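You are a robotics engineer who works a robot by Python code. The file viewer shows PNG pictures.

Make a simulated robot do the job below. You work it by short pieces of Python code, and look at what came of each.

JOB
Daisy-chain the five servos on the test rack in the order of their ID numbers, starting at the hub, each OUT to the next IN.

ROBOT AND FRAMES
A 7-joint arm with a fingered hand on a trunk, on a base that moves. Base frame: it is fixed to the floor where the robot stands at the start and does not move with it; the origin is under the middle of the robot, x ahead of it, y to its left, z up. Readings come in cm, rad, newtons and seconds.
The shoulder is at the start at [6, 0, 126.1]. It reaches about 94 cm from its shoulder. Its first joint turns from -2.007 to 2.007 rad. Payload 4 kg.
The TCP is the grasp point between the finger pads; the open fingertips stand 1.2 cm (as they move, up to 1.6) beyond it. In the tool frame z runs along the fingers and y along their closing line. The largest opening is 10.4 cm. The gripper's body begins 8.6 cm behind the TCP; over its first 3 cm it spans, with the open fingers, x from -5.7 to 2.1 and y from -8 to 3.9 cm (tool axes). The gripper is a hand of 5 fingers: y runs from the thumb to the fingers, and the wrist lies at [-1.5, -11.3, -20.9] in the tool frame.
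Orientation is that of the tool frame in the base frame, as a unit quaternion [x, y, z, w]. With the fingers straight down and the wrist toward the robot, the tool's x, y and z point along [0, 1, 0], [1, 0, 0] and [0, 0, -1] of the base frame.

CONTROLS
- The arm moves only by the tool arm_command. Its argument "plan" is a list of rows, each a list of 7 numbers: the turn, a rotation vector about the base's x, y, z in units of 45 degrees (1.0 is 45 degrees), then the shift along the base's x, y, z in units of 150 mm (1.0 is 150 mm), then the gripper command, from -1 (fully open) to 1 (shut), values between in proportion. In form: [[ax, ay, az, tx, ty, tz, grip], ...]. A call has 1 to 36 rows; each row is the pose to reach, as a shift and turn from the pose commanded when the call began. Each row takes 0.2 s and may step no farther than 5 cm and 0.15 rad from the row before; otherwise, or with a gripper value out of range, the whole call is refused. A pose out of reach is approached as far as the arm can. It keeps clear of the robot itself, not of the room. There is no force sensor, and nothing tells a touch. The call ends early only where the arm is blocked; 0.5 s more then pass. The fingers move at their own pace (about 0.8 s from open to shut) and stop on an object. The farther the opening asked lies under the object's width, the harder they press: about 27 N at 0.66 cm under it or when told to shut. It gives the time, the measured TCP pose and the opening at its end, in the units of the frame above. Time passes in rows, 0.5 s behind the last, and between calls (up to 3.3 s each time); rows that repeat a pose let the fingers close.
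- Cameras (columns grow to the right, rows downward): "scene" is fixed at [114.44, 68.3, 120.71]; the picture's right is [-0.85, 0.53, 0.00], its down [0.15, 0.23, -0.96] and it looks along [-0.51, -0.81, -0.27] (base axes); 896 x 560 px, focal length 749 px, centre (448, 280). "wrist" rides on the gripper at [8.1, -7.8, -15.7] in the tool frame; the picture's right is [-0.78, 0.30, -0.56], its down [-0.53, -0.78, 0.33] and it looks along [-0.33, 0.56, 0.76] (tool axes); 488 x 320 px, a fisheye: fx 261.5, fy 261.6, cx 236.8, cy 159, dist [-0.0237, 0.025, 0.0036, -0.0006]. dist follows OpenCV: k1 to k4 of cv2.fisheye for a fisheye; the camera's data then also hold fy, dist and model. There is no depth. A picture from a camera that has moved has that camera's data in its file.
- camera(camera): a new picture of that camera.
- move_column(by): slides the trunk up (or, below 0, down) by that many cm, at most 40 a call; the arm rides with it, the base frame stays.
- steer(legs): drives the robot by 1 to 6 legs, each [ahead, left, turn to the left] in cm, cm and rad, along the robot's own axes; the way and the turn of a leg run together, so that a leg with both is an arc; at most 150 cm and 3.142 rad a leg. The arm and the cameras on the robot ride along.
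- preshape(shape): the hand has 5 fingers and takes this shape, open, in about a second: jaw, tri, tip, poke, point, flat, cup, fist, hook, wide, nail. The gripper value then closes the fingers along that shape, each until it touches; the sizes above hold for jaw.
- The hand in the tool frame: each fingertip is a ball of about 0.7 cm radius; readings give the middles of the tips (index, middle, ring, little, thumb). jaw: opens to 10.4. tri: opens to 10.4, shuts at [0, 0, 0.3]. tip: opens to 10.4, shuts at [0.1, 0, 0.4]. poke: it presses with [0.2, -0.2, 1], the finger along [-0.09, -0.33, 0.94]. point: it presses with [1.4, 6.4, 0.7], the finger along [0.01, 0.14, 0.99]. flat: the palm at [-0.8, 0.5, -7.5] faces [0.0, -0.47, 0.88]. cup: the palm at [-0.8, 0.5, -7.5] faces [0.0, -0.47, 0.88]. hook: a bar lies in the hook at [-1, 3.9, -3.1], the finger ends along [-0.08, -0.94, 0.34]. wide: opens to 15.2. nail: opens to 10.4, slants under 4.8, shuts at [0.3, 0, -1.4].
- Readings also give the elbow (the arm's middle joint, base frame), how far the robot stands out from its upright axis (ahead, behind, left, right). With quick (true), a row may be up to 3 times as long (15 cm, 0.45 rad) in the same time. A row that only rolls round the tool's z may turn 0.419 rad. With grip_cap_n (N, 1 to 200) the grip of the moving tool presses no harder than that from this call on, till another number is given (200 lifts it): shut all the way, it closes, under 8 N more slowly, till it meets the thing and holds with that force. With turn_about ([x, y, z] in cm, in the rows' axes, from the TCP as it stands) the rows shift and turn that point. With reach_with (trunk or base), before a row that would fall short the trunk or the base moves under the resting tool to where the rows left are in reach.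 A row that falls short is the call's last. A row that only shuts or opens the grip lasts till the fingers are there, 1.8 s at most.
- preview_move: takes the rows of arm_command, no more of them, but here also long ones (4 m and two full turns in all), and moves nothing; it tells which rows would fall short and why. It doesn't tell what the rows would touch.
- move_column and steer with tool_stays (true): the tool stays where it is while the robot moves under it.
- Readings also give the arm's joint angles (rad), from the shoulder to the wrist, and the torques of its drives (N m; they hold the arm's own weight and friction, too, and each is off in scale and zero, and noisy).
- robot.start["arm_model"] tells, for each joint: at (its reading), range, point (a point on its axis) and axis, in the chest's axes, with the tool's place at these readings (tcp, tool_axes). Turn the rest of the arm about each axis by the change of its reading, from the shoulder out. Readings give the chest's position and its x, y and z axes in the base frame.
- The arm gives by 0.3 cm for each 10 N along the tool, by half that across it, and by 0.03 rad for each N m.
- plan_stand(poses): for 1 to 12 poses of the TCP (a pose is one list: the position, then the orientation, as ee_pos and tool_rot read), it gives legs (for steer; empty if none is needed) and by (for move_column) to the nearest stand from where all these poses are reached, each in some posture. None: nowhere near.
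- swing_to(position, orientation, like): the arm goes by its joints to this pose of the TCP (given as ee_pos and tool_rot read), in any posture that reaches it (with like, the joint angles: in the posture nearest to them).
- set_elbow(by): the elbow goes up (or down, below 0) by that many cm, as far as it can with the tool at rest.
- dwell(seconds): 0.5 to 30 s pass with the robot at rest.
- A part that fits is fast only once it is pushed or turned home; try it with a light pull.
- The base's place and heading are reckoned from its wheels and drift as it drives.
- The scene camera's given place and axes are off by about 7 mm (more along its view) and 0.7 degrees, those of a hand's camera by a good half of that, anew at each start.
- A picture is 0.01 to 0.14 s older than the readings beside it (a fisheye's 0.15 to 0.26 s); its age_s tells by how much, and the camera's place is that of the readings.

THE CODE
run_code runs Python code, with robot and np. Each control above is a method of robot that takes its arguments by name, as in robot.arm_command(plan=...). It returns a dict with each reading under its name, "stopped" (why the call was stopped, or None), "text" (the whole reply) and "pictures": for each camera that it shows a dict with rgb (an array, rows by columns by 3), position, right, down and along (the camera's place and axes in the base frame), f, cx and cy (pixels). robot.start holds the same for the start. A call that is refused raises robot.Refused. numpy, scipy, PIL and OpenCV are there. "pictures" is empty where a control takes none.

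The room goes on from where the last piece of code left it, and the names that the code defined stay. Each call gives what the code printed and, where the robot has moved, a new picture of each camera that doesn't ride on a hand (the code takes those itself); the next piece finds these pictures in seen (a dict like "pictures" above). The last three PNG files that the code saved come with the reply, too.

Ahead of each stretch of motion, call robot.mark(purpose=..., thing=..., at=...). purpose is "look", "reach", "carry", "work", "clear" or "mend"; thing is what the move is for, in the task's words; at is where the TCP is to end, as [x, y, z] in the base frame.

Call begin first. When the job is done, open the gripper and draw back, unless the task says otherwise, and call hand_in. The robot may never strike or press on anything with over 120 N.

Request:
begin()

```text
The code runs in /workdir/runs/start0.
clock: 0.0
ee_pos: [34.13, -30.64, 117.69]
tool_rot: [0.707, 0.708, 0.0, -0.001]
gripper_width: 10.37
shape: jaw
fingertips: [[0.67, 5.77, 0.33], [-1.04, 5.9, 0.48], [-2.88, 5.88, 0.03], [-4.35, 5.71, -1.88], [-0.04, -5.97, 0.24]]
joint angles: [1.431, 0.26, 0.387, 1.984, 0.737, 0.723, -1.588]
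joint torques: [-0.55, -10.32, 0.82, -6.43, 0.63, -0.05, 0.03]
elbow: [7.34, -8.74, 159.93]
trunk travel left (down, up): [-84.1, 14.9]
robot x, y, heading: [-0.11, -0.04, 0.0]
stands out: [41.7, 27.6, 27.6, 36.8]
chest position: [0.06, -0.06, 126.14]
chest axes: [[1.0, 0.0, -0.0005], [0.0, 1.0, 0.0003], [0.0005, -0.0003, 1.0]]
at 0 s; pictures: scene
```

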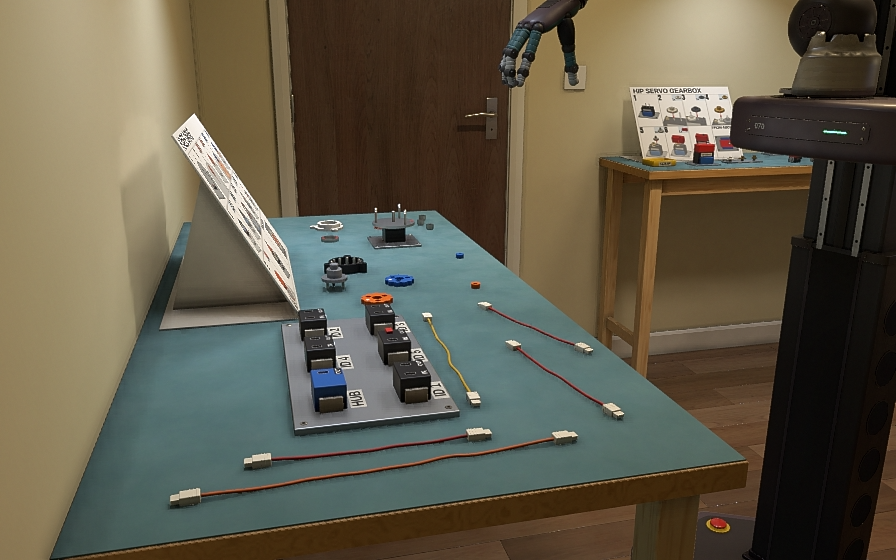

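```python
import json
from PIL import Image
s=robot.start
for k,v in s.items():
    if k!='pictures': print(k, v)
p=s['pictures']['scene']
print({k:v for k,v in p.items() if k!='rgb'})
im=Image.fromarray(p['rgb']); im.save('scene0.png')
im.crop((260,280,500,450)).resize((1440,1020),Image.LANCZOS).save('c1.png')
w=robot.camera(camera='wrist')
print(w['text'])
pw=w['pictures']['wrist']
print({k:v for k,v in pw.items() if k!='rgb'})
Image.fromarray(pw['rgb']).resize((976,640),Image.LANCZOS).save('w0.png')
```

```text
stopped None
text clock: 0.0
ee_pos: [34.13, -30.64, 117.69]
tool_rot: [0.707, 0.708, 0.0, -0.001]
gripper_width: 10.37
shape: jaw
fingertips: [[0.67, 5.77, 0.33], [-1.04, 5.9, 0.48], [-2.88, 5.88, 0.03], [-4.35, 5.71, -1.88], [-0.04, -5.97, 0.24]]
joint angles: [1.431, 0.26, 0.387, 1.984, 0.737, 0.723, -1.588]
joint torques: [-0.55, -10.32, 0.82, -6.43, 0.63, -0.05, 0.03]
elbow: [7.34, -8.74, 159.93]
trunk travel left (down, up): [-84.1, 14.9]
robot x, y, heading: [-0.11, -0.04, 0.0]
stands out: [41.7, 27.6, 27.6, 36.8]
chest position: [0.06, -0.06, 126.14]
chest axes: [[1.0, 0.0, -0.0005], [0.0, 1.0, 0.0003], [0.0005, -0.0003, 1.0]]
clock 0.0
ee_pos [34.13, -30.64, 117.69]
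tool_rot [0.707, 0.708, 0.0, -0.001]
gripper_width 10.37
shape jaw
fingertips [[0.67, 5.77, 0.33], [-1.04, 5.9, 0.48], [-2.88, 5.88, 0.03], [-4.35, 5.71, -1.88], [-0.04, -5.97, 0.24]]
joint angles [1.431, 0.26, 0.387, 1.984, 0.737, 0.723, -1.588]
joint torques [-0.55, -10.32, 0.82, -6.43, 0.63, -0.05, 0.03]
elbow [7.34, -8.74, 159.93]
trunk travel left (down, up) [-84.1, 14.9]
robot x, y, heading [-0.11, -0.04, 0.0]
stands out [41.7, 27.6, 27.6, 36.8]
chest position [0.06, -0.06, 126.14]
chest axes [[1.0, 0.0, -0.0005], [0.0, 1.0, 0.0003], [0.0005, -0.0003, 1.0]]
arm_model {'at': [1.43152, 0.26023, 0.38746, 1.98409, 0.73566, 0.72222, -1.58877], 'range': [[-1.95477, 1.95477], [-0.31416, 2.70526], [-2.56563, 2.56563], [0.03491, 2.6529], [-2.86234, 2.86234], [-2.00713, 2.00713], [-3.00197, 3.00197]], 'point': [[5.94, 0.04, -9.99], [5.94, 0.04, 0.01], [6.31, -2.63, 10.16], [7.17, -8.87, 33.84], [12.13, -16.27, 27.05], [22.66, -32.01, 12.63], [26.87, -32.01, 7.04]], 'axis': [[0.0005, -0.0003, -1.0], [0.9903, 0.1389, 0.0004], [0.0353, -0.2546, 0.9664], [0.8661, 0.4902, 0.0975], [0.4424, -0.6611, -0.6059], [0.7982, -0.0177, 0.6021], [0.6022, -0.0003, -0.7983]], 'slides': [False, False, False, False, False, False, False], 'tcp': [34.02, -30.51, -8.29], 'tool_axes': [[0.0, 1.0, -0.0003], [1.0, 0.0, 0.0005], [0.0005, -0.0003, -1.0]]}
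{'position': array([114.44,  68.3 , 120.71]), 'right': array([-0.8454,  0.5341,  0.    ]), 'down': array([ 0.1465,  0.2319, -0.9617]), 'along': array([-0.5136, -0.813 , -0.2743]), 'f': 748.6, 'cx': 448.0, 'cy': 280.0, 'age_s': 0.021}
taken
{'position': array([ 26.36, -22.4 , 133.48]), 'right': array([ 0.2966, -0.7764,  0.5561]), 'down': array([-0.7773, -0.5346, -0.3318]), 'along': array([ 0.5548, -0.3338, -0.762 ]), 'f': 261.5, 'cx': 236.8, 'cy': 159.0, 'fy': 261.6, 'dist': array([-0.0237,  0.025 ,  0.0036, -0.0006]), 'model': 'fisheye', 'age_s': 0.205}
at 0 s; pictures: scene0.png, c1.png, w0.png
```

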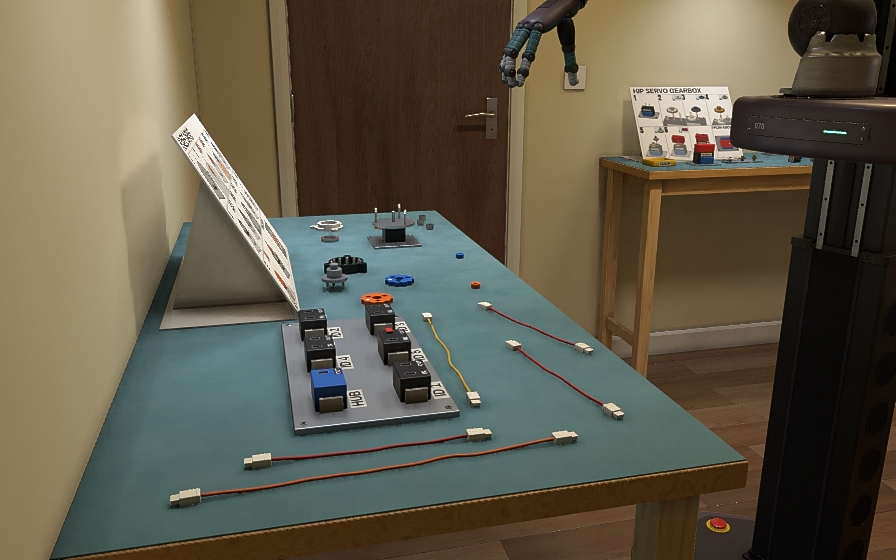

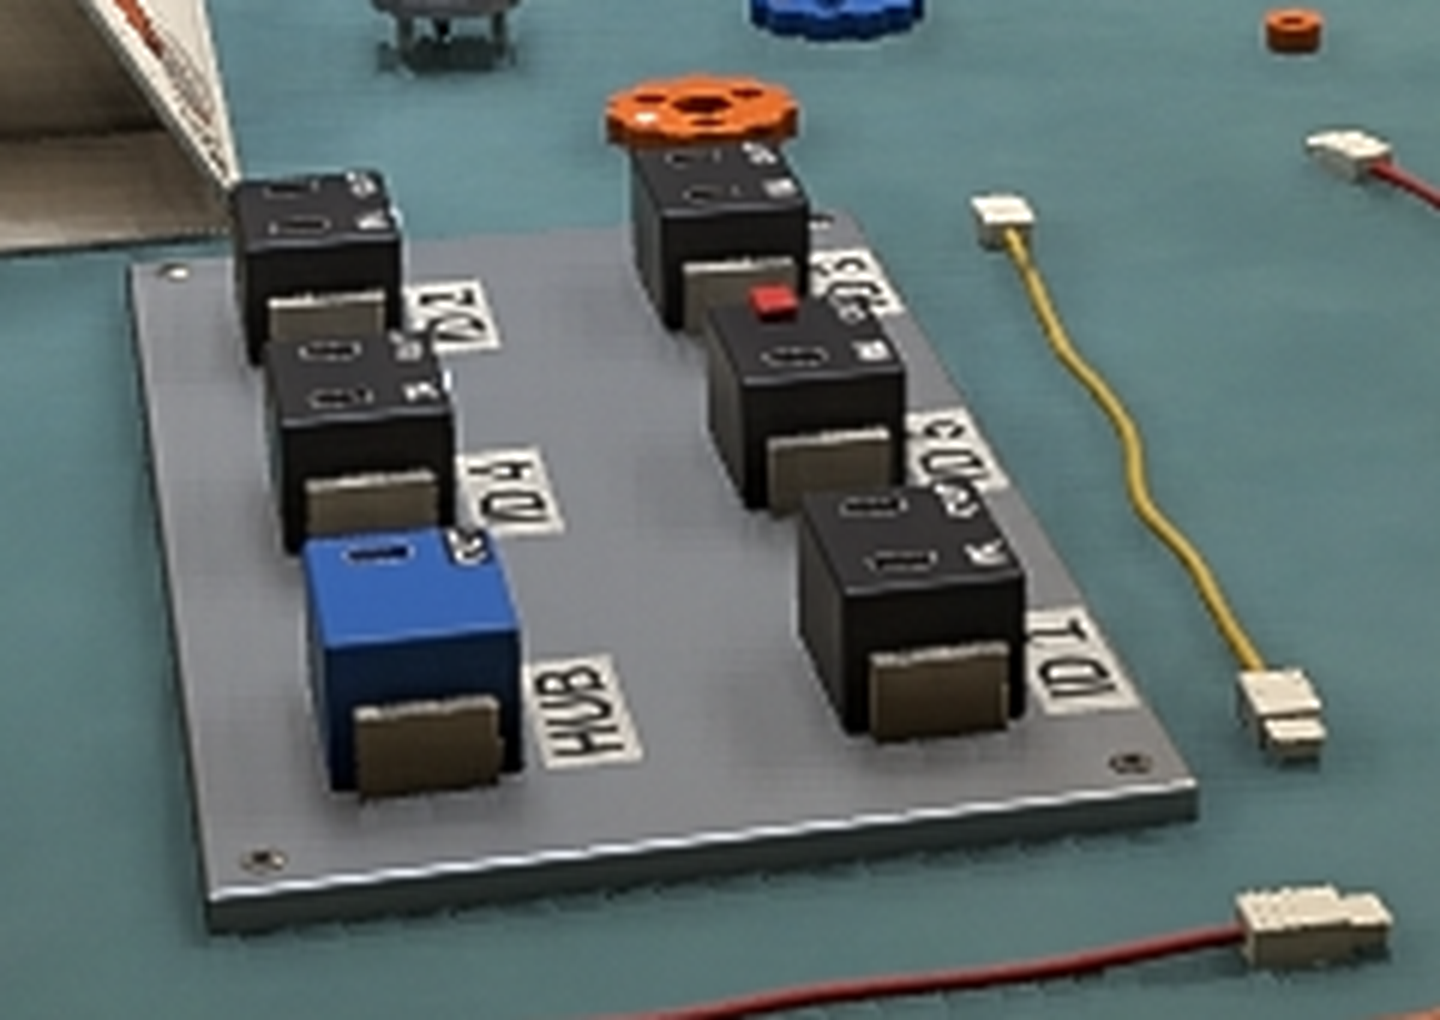

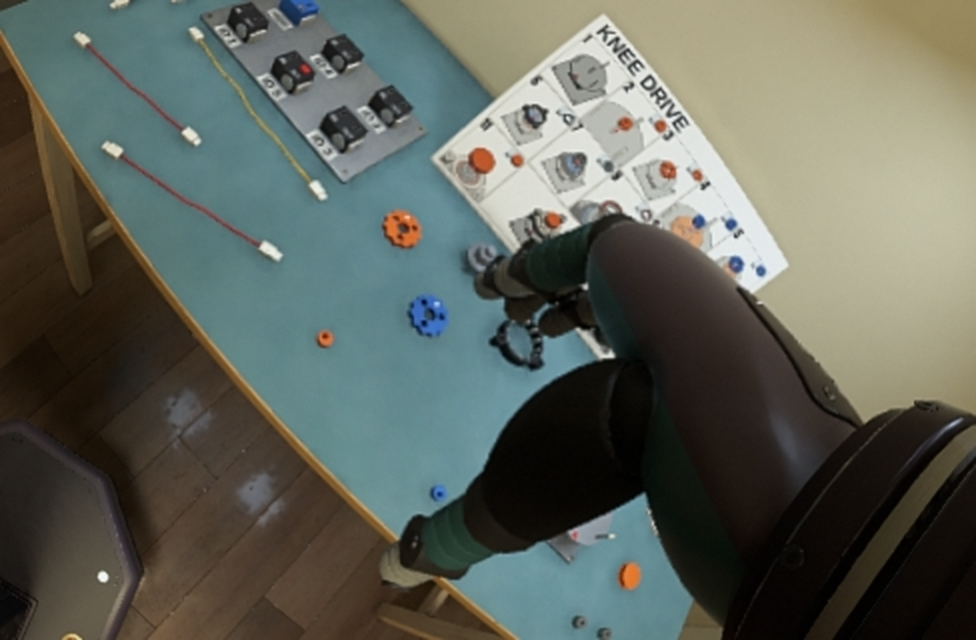

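```python
import cv2
from scipy.spatial.transform import Rotation as Rot
from scipy.optimize import least_squares
np.set_printoptions(precision=3,suppress=True,linewidth=150)
def camR(c): return np.array([c['right'],c['down'],c['along']]).T
def ray(c,u,v):
    if c.get('model')=='fisheye':
        x=(u-c['cx'])/c['f']; y=(v-c['cy'])/c['fy']; td=np.hypot(x,y); k=c['dist']; t=td
        for _ in range(20):
            t=td/(1+k[0]*t**2+k[1]*t**4+k[2]*t**6+k[3]*t**8)
        d=np.array([np.sin(t)*x/max(td,1e-9),np.sin(t)*y/max(td,1e-9),np.cos(t)])
    else:
        d=np.array([(u-c['cx'])/c['f'],(v-c['cy'])/c['f'],1.]); d/=np.linalg.norm(d)
    return camR(c)@d
def proj(c,P):
    P=np.atleast_2d(np.array(P,float)); q=(P-c['position'])@camR(c)
    if c.get('model')=='fisheye':
        r=np.hypot(q[:,0],q[:,1]); t=np.arctan2(r,q[:,2]); k=c['dist']
        td=t*(1+k[0]*t**2+k[1]*t**4+k[2]*t**6+k[3]*t**8)
        o=np.stack([c['cx']+c['f']*td*q[:,0]/np.maximum(r,1e-9),c['cy']+c['fy']*td*q[:,1]/np.maximum(r,1e-9)],1)
    else:
        o=np.stack([c['cx']+c['f']*q[:,0]/q[:,2],c['cy']+c['f']*q[:,1]/q[:,2]],1)
    return o
def onz(c,u,v,z):
    d=ray(c,u,v); return c['position']+d*(z-c['position'][2])/d[2]
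def tri(obs):
    A=np.zeros((3,3)); b=np.zeros(3)
    for c,u,v in obs:
        d=ray(c,u,v); M=np.eye(3)-np.outer(d,d); A+=M; b+=M@c['position']
    X=np.linalg.solve(A,b)
    return X,[np.round(proj(c,X)[0]-[u,v],1) for c,u,v in obs]
from PIL import ImageDraw
def crop(c,box,k,name,pts=None,grid=10,gain=1.0,gamma=1.0):
    rgb=c['rgb'] if isinstance(c,dict) else c
    a=np.clip(((rgb.astype(float)/255*gain).clip(0,1)**gamma)*255,0,255).astype(np.uint8)
    im=Image.fromarray(a).crop(box).resize((int((box[2]-box[0])*k),int((box[3]-box[1])*k)),Image.BICUBIC)
    d=ImageDraw.Draw(im)
    if grid:
        for x in range((box[0]//grid+1)*grid,box[2],grid):
            X=(x-box[0]+.5)*k; d.line([X,0,X,8],fill=(255,255,0)); d.text((X+2,8),str(x),fill=(255,255,0))
        for y in range((box[1]//grid+1)*grid,box[3],grid):
            Y=(y-box[1]+.5)*k; d.line([0,Y,8,Y],fill=(255,255,0)); d.text((10,Y-5),str(y),fill=(255,255,0))
    if pts is not None:
        for u,v in pts:
            X=(u-box[0]+.5)*k;Y=(v-box[1]+.5)*k; d.line([X-4,Y,X+4,Y],fill=(255,0,255)); d.line([X,Y-4,X,Y+4],fill=(255,0,255))
    if name: im.save(name)
    return im
S0=p; W0=pw
a=robot.camera(camera='scene')['pictures']['scene']['rgb'].astype(float)
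b=robot.camera(camera='scene')['pictures']['scene']['rgb'].astype(float)
print(np.abs(a-b).mean(), np.abs(a-S0['rgb']).mean())
for n,(a,b) in dict(orange=((377,298),(402/2,228/2)),blue=((399,279),(428/2,314/2)),sm=((475.5,284.5),(325/2,339/2)),smb=((459.5,255),(438/2,493/2)),
   y1=((427,316),(317/2,189/2)),y2=((474,399),(196/2,34/2)),r1=((485,306),(270/2,251/2)),r2=((584,348),(112/2,150/2)),r3=((513,345),(191/2,135/2)),r4=((613,411),(81/2,39/2)),cap=((389,329),(305/2,69/2))).items():
    print(n,tri([(S0,*a),(W0,*b)]))
crop(S0,(150,410,400,530),6,'c1.png')
crop(S0,(410,290,640,460),6,'c2.png')
crop(W0,(30,0,230,140),7,'c3.png')
```

```text
0.8061324139030612 0.8064492984693877
orange (array([ 65.164, -30.244,  86.647]), [array([-0.6, -0.5]), array([-0.5,  0.2])])
blue (array([ 57.282, -37.526,  86.69 ]), [array([-0.2, -0.2]), array([-0.2,  0.1])])
sm (array([ 48.019, -28.718,  86.513]), [array([-1. , -0.5]), array([-0.8,  0.3])])
smb (array([ 39.697, -46.079,  86.67 ]), [array([-0.3, -0.2]), array([-0.3,  0.1])])
y1 (array([ 62.788, -19.45 ,  86.436]), [array([-1.3, -0.8]), array([-0.9,  0.3])])
y2 (array([72.429,  6.51 , 86.088]), [array([-2.8, -1. ]), array([-1.3,  0.3])])
r1 (array([ 52.904, -19.21 ,  86.298]), [array([-1.7, -0.7]), array([-1.3,  0.4])])
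r2 (array([52.129,  1.632, 86.14 ]), [array([-2.4, -0.3]), array([-1.4,  0.2])])
r3 (array([59.205, -3.971, 86.241]), [array([-2.3, -0.7]), array([-1.3,  0.3])])
r4 (array([61.767, 16.753, 85.99 ]), [array([-2.9, -0.1]), array([-1.2,  0. ])])
cap (array([74.296, -9.074, 89.771]), [array([-1.1, -0.8]), array([-0.6,  0.2])])
at 0 s; pictures: c1.png, c2.png, c3.png
```

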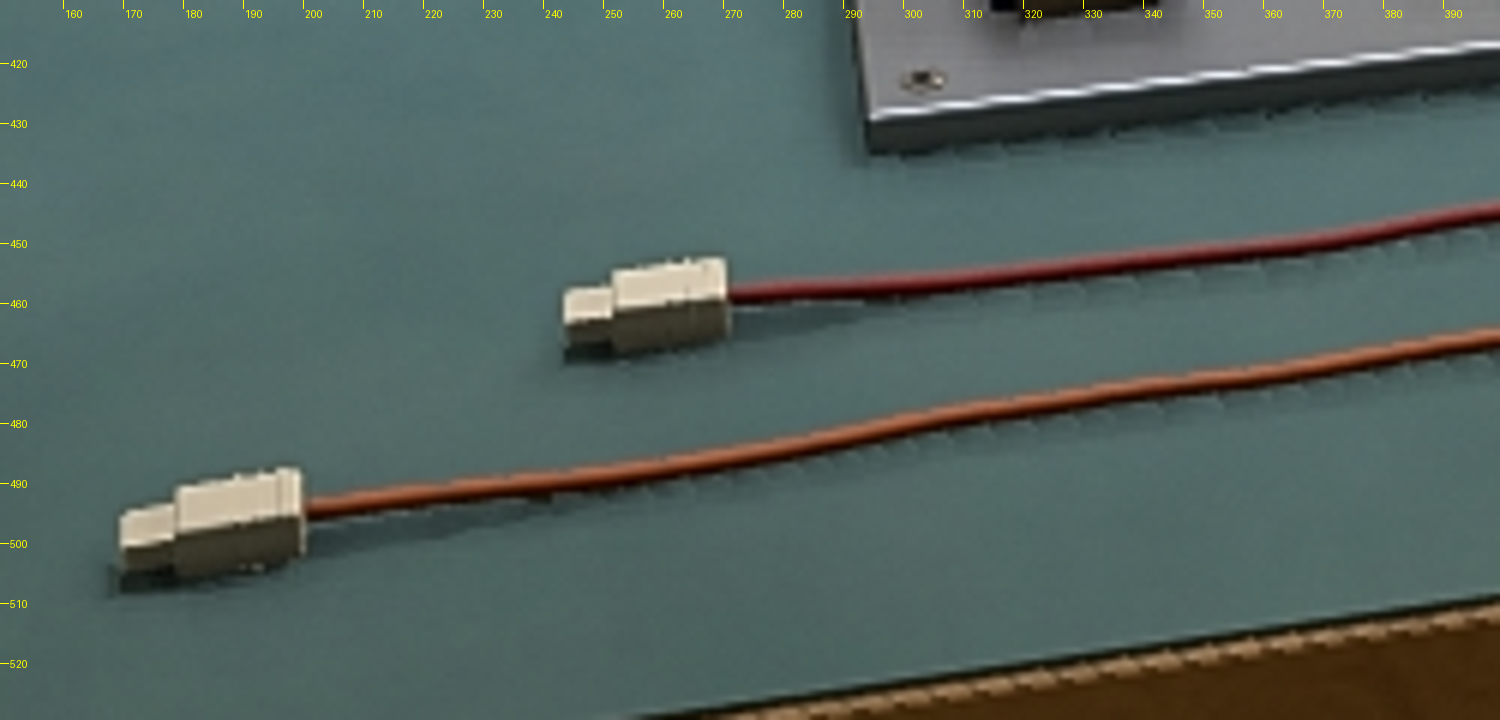

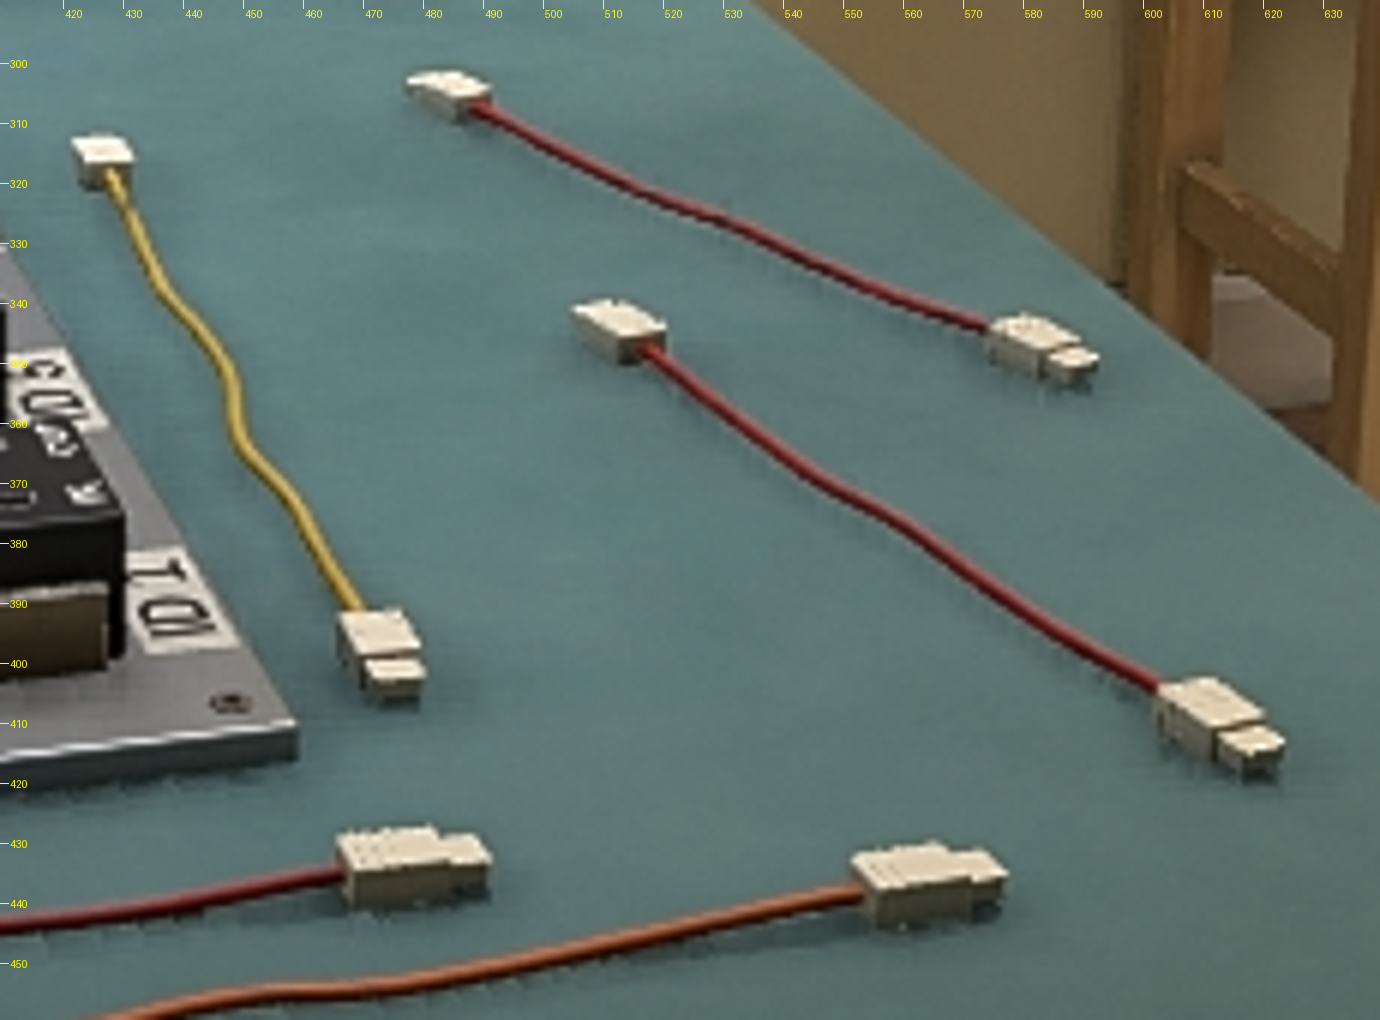

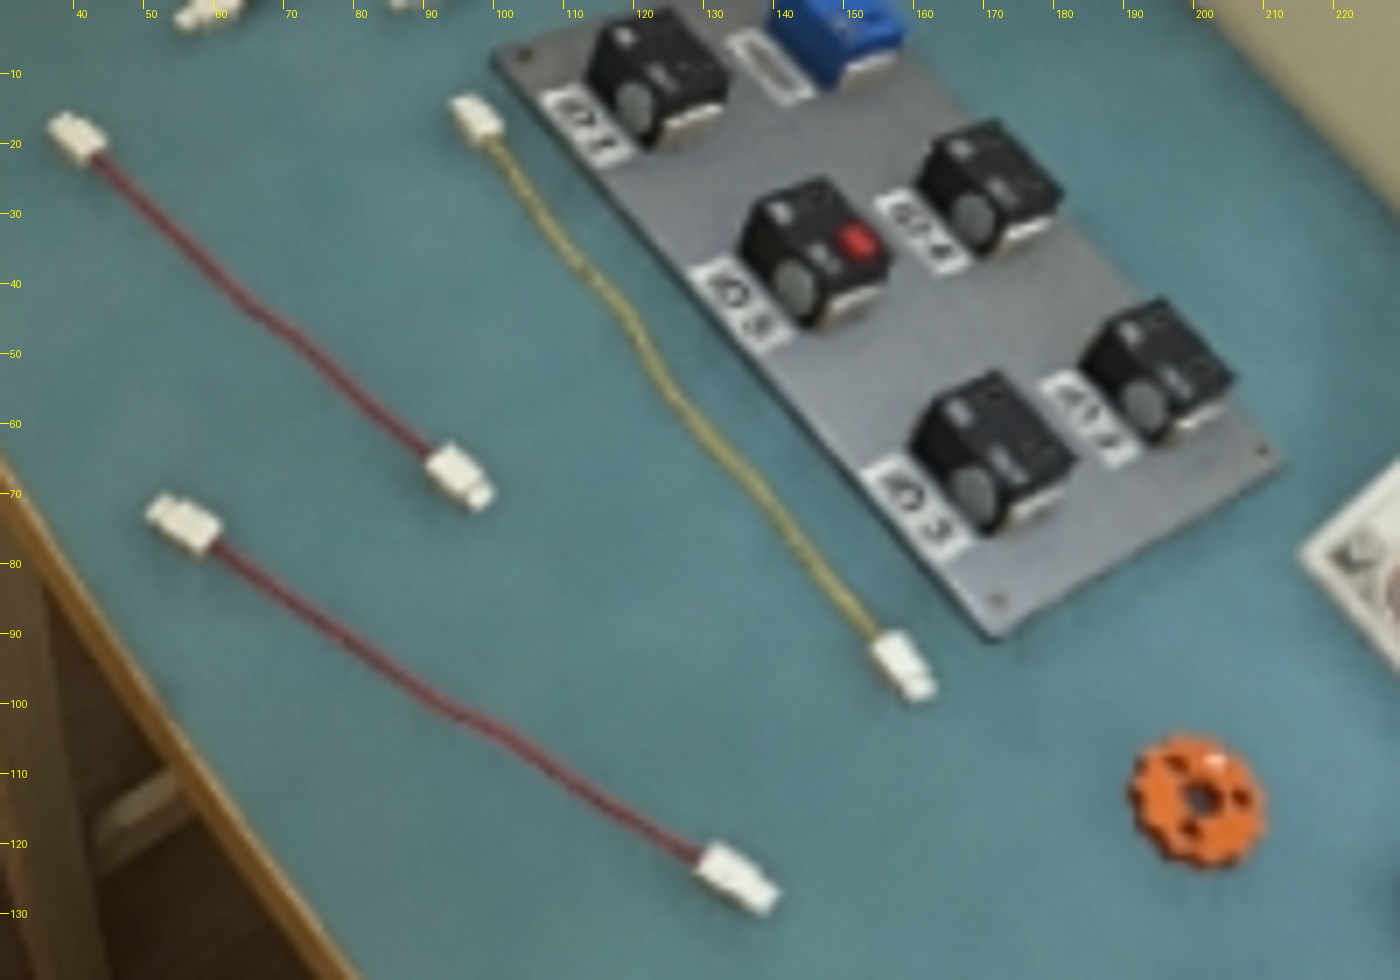

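```python
def avgpic(cam,n=6):
    ps=[robot.camera(camera=cam)['pictures'][cam] for _ in range(n)]
    c=dict(ps[-1]); c['rgb']=np.mean([q['rgb'].astype(float) for q in ps],0).round().astype(np.uint8); return c
def ortho(c,z,xr,yr,k,name,grid=5,pts=None,gain=1.0,gamma=1.0):
    # up = +x, left = +y
    xs=np.arange(xr[1],xr[0],-1/k); ys=np.arange(yr[1],yr[0],-1/k)
    X,Y=np.meshgrid(xs,ys,indexing='ij'); P=np.stack([X.ravel(),Y.ravel(),np.full(X.size,z)],1)
    uv=proj(c,P).astype(np.float32)
    a=cv2.remap(c['rgb'],uv[:,0].reshape(X.shape),uv[:,1].reshape(X.shape),cv2.INTER_CUBIC)
    a=np.clip(((a.astype(float)/255*gain).clip(0,1)**gamma)*255,0,255).astype(np.uint8)
    im=Image.fromarray(a); d=ImageDraw.Draw(im)
    if grid:
        for x in np.arange(np.ceil(xr[0]/grid)*grid,xr[1],grid):
            v=(xr[1]-x)*k; d.line([0,v,10,v],fill=(255,255,0)); d.text((12,v-5),'%g'%round(x,2),fill=(255,255,0))
            for y in np.arange(np.ceil(yr[0]/grid)*grid,yr[1],grid):
                u=(yr[1]-y)*k; d.ellipse([u-1,v-1,u+1,v+1],fill=(255,255,0))
        for y in np.arange(np.ceil(yr[0]/grid)*grid,yr[1],grid):
            u=(yr[1]-y)*k; d.line([u,0,u,10],fill=(255,255,0)); d.text((u+2,10),'%g'%round(y,2),fill=(255,255,0))
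    if pts is not None:
        for q in pts:
            u=(yr[1]-q[1])*k; v=(xr[1]-q[0])*k; d.line([u-5,v,u+5,v],fill=(255,0,255)); d.line([u,v-5,u,v+5],fill=(255,0,255))
    if name: im.save(name)
    return im
S0=avgpic('scene',10); W0=avgpic('wrist',10)
ortho(S0,86.0,(40,115),(-45,45),14,'o1.png')
ortho(W0,86.0,(40,115),(-45,45),14,'o2.png')
crop(S0,(280,295,460,440),8,'c1.png',gamma=0.7)
```

```text
at 0 s; pictures: o1.png, o2.png, c1.png
```

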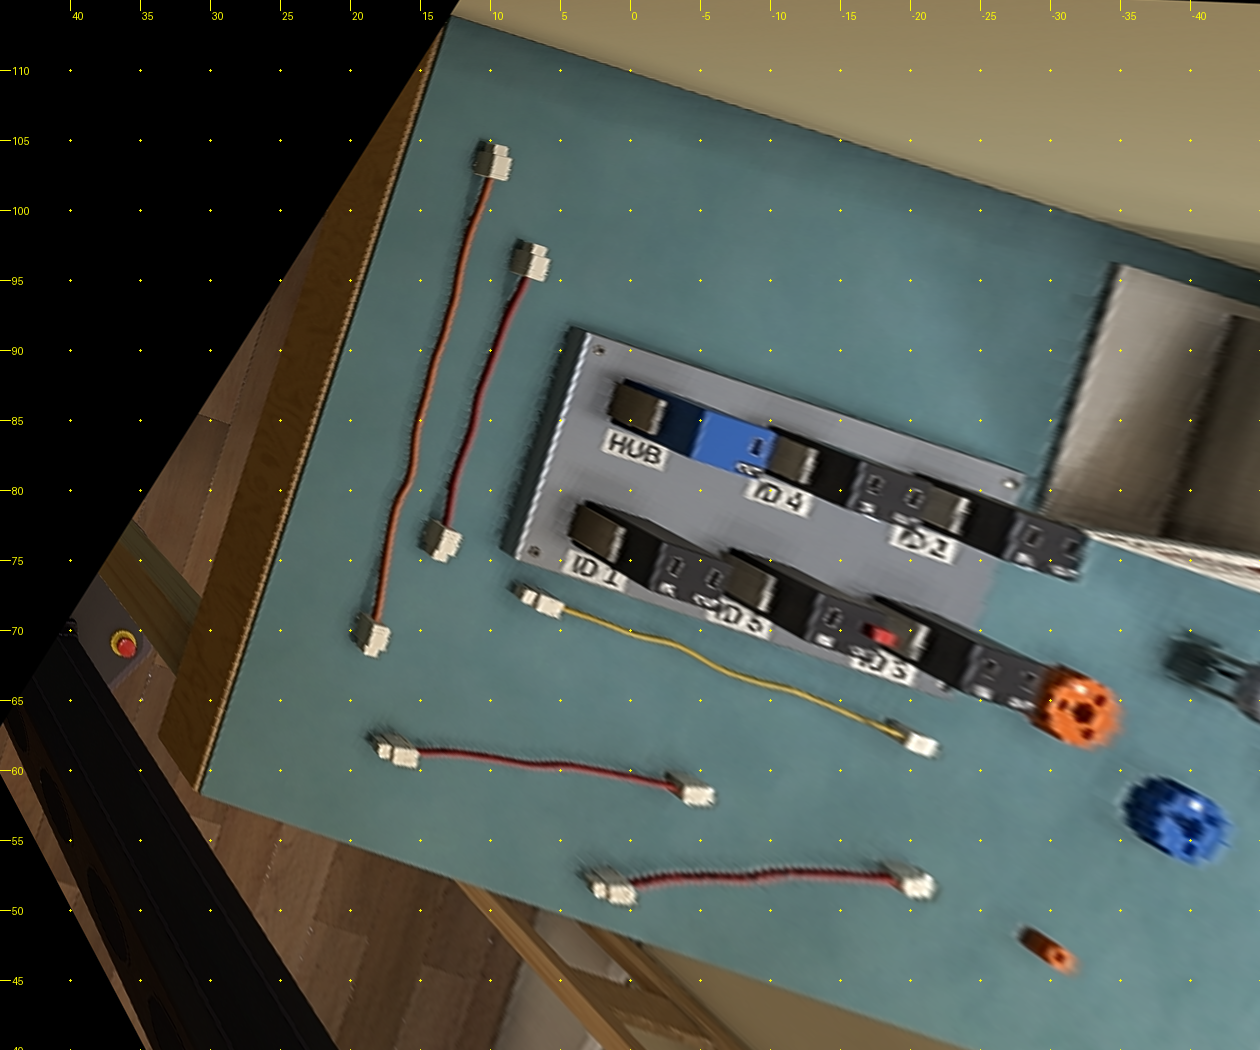

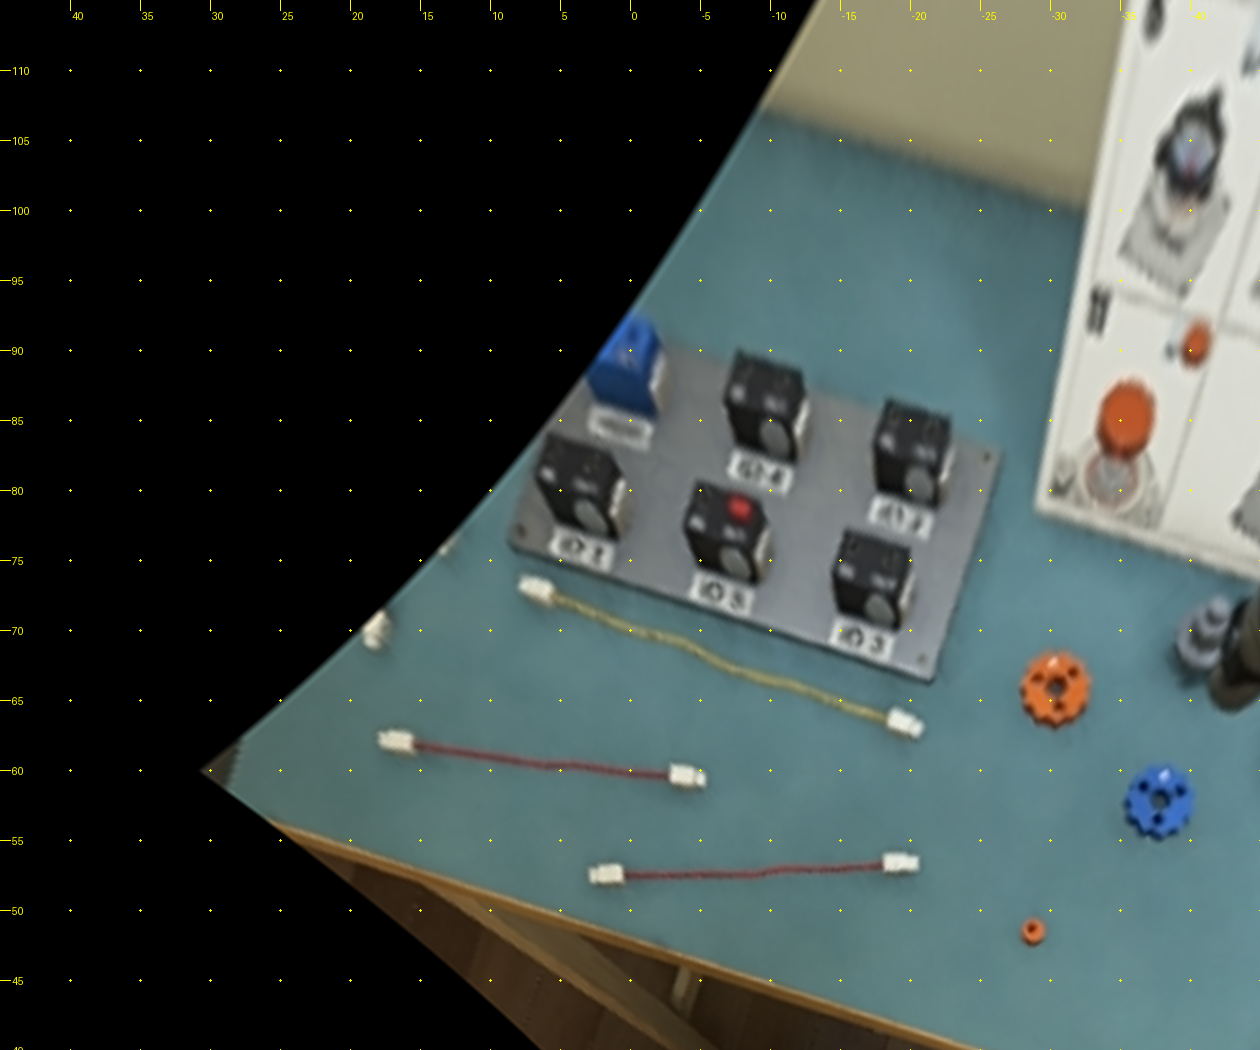

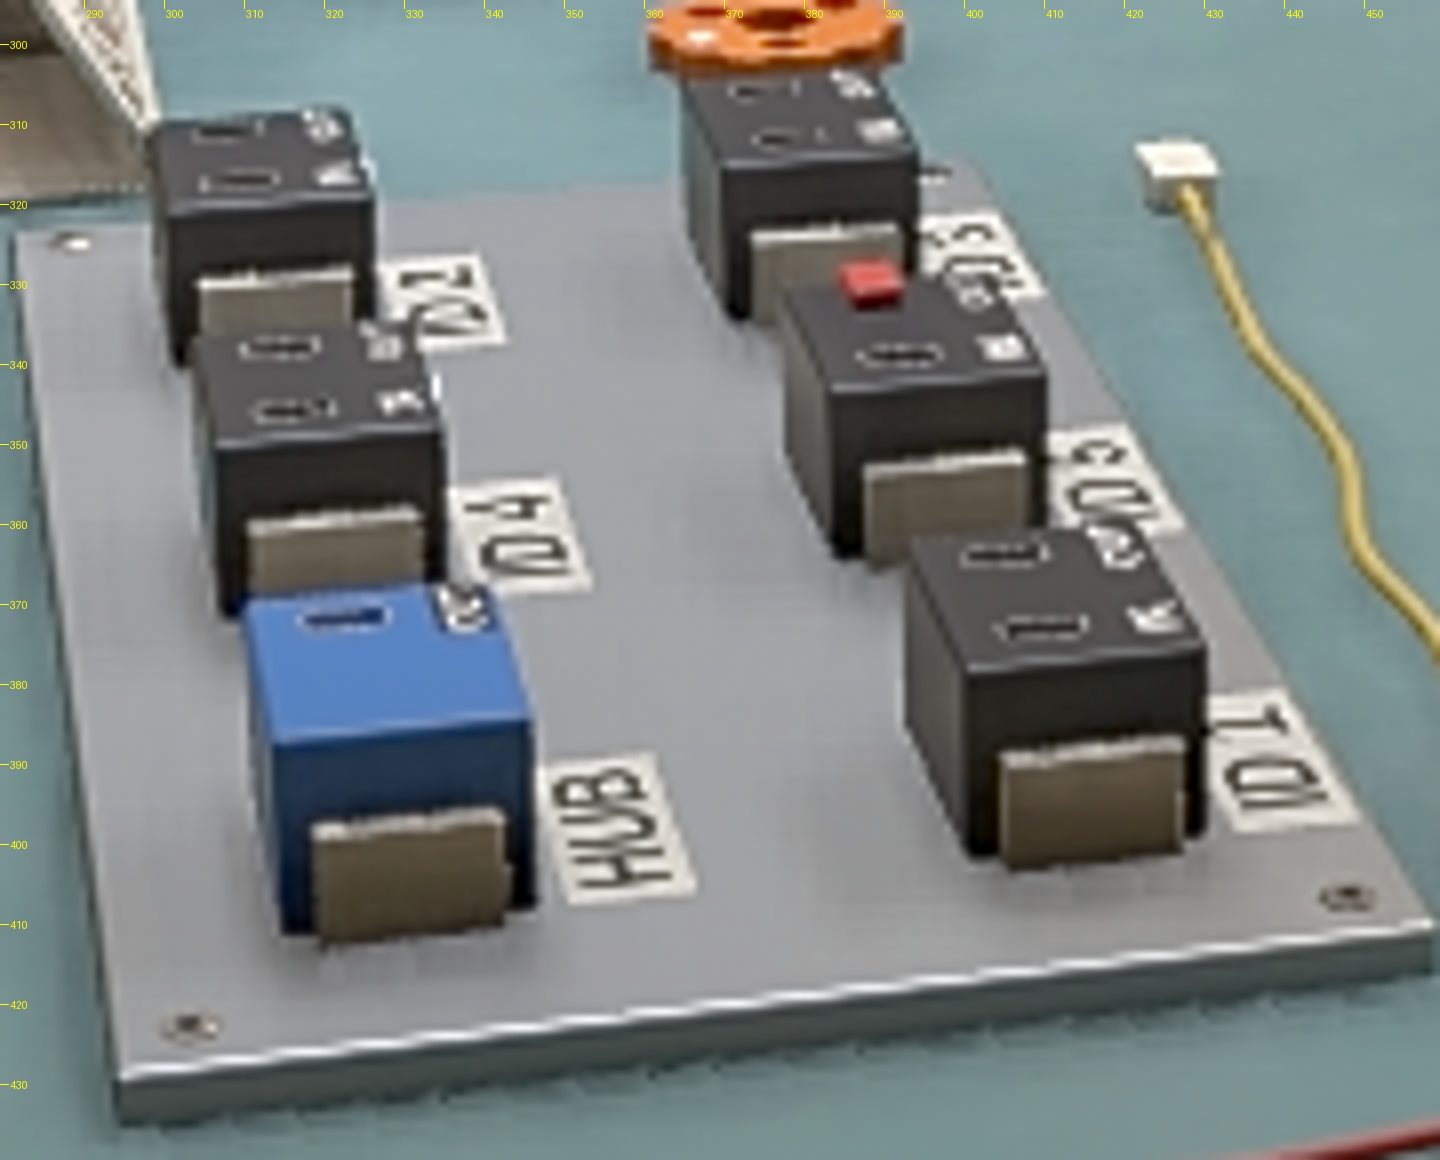

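```python
robot.mark(purpose="reach",thing="plug of the first cable",at=[59.2,-4,86.3])
r=robot.preshape(shape='tip')
print(r['text'])
S1=avgpic('scene',4); W1=avgpic('wrist',4)
crop(S1,(470,0,630,110),8,'c1.png',gamma=0.6)
crop(W1,(0,0,488,320),2.5,'c2.png',gamma=0.7,grid=20)
```

```text
clock: 0.9
ee_pos: [34.09, -30.63, 117.65]
tool_rot: [0.707, 0.708, 0.0, -0.001]
gripper_width: 10.31
shape: tip
fingertips: [[0.11, 5.72, 0.43], [-0.87, -0.38, -4.2], [-2.53, -0.84, -5.12], [-3.73, -0.84, -5.5], [-0.04, -5.97, 0.24]]
joint angles: [1.431, 0.26, 0.387, 1.984, 0.737, 0.721, -1.59]
joint torques: [-0.44, -10.46, 1.08, -6.42, 0.54, -0.04, -0.01]
elbow: [7.25, -9.06, 159.73]
trunk travel left (down, up): [-84.1, 14.9]
robot x, y, heading: [-0.11, -0.04, 0.0]
stands out: [40.8, 27.6, 27.6, 36.8]
chest position: [0.06, -0.06, 126.14]
chest axes: [[1.0, 0.0, -0.0004], [0.0, 1.0, 0.0003], [0.0004, -0.0003, 1.0]]
at 1 s; pictures: scene, c1.png, c2.png
```

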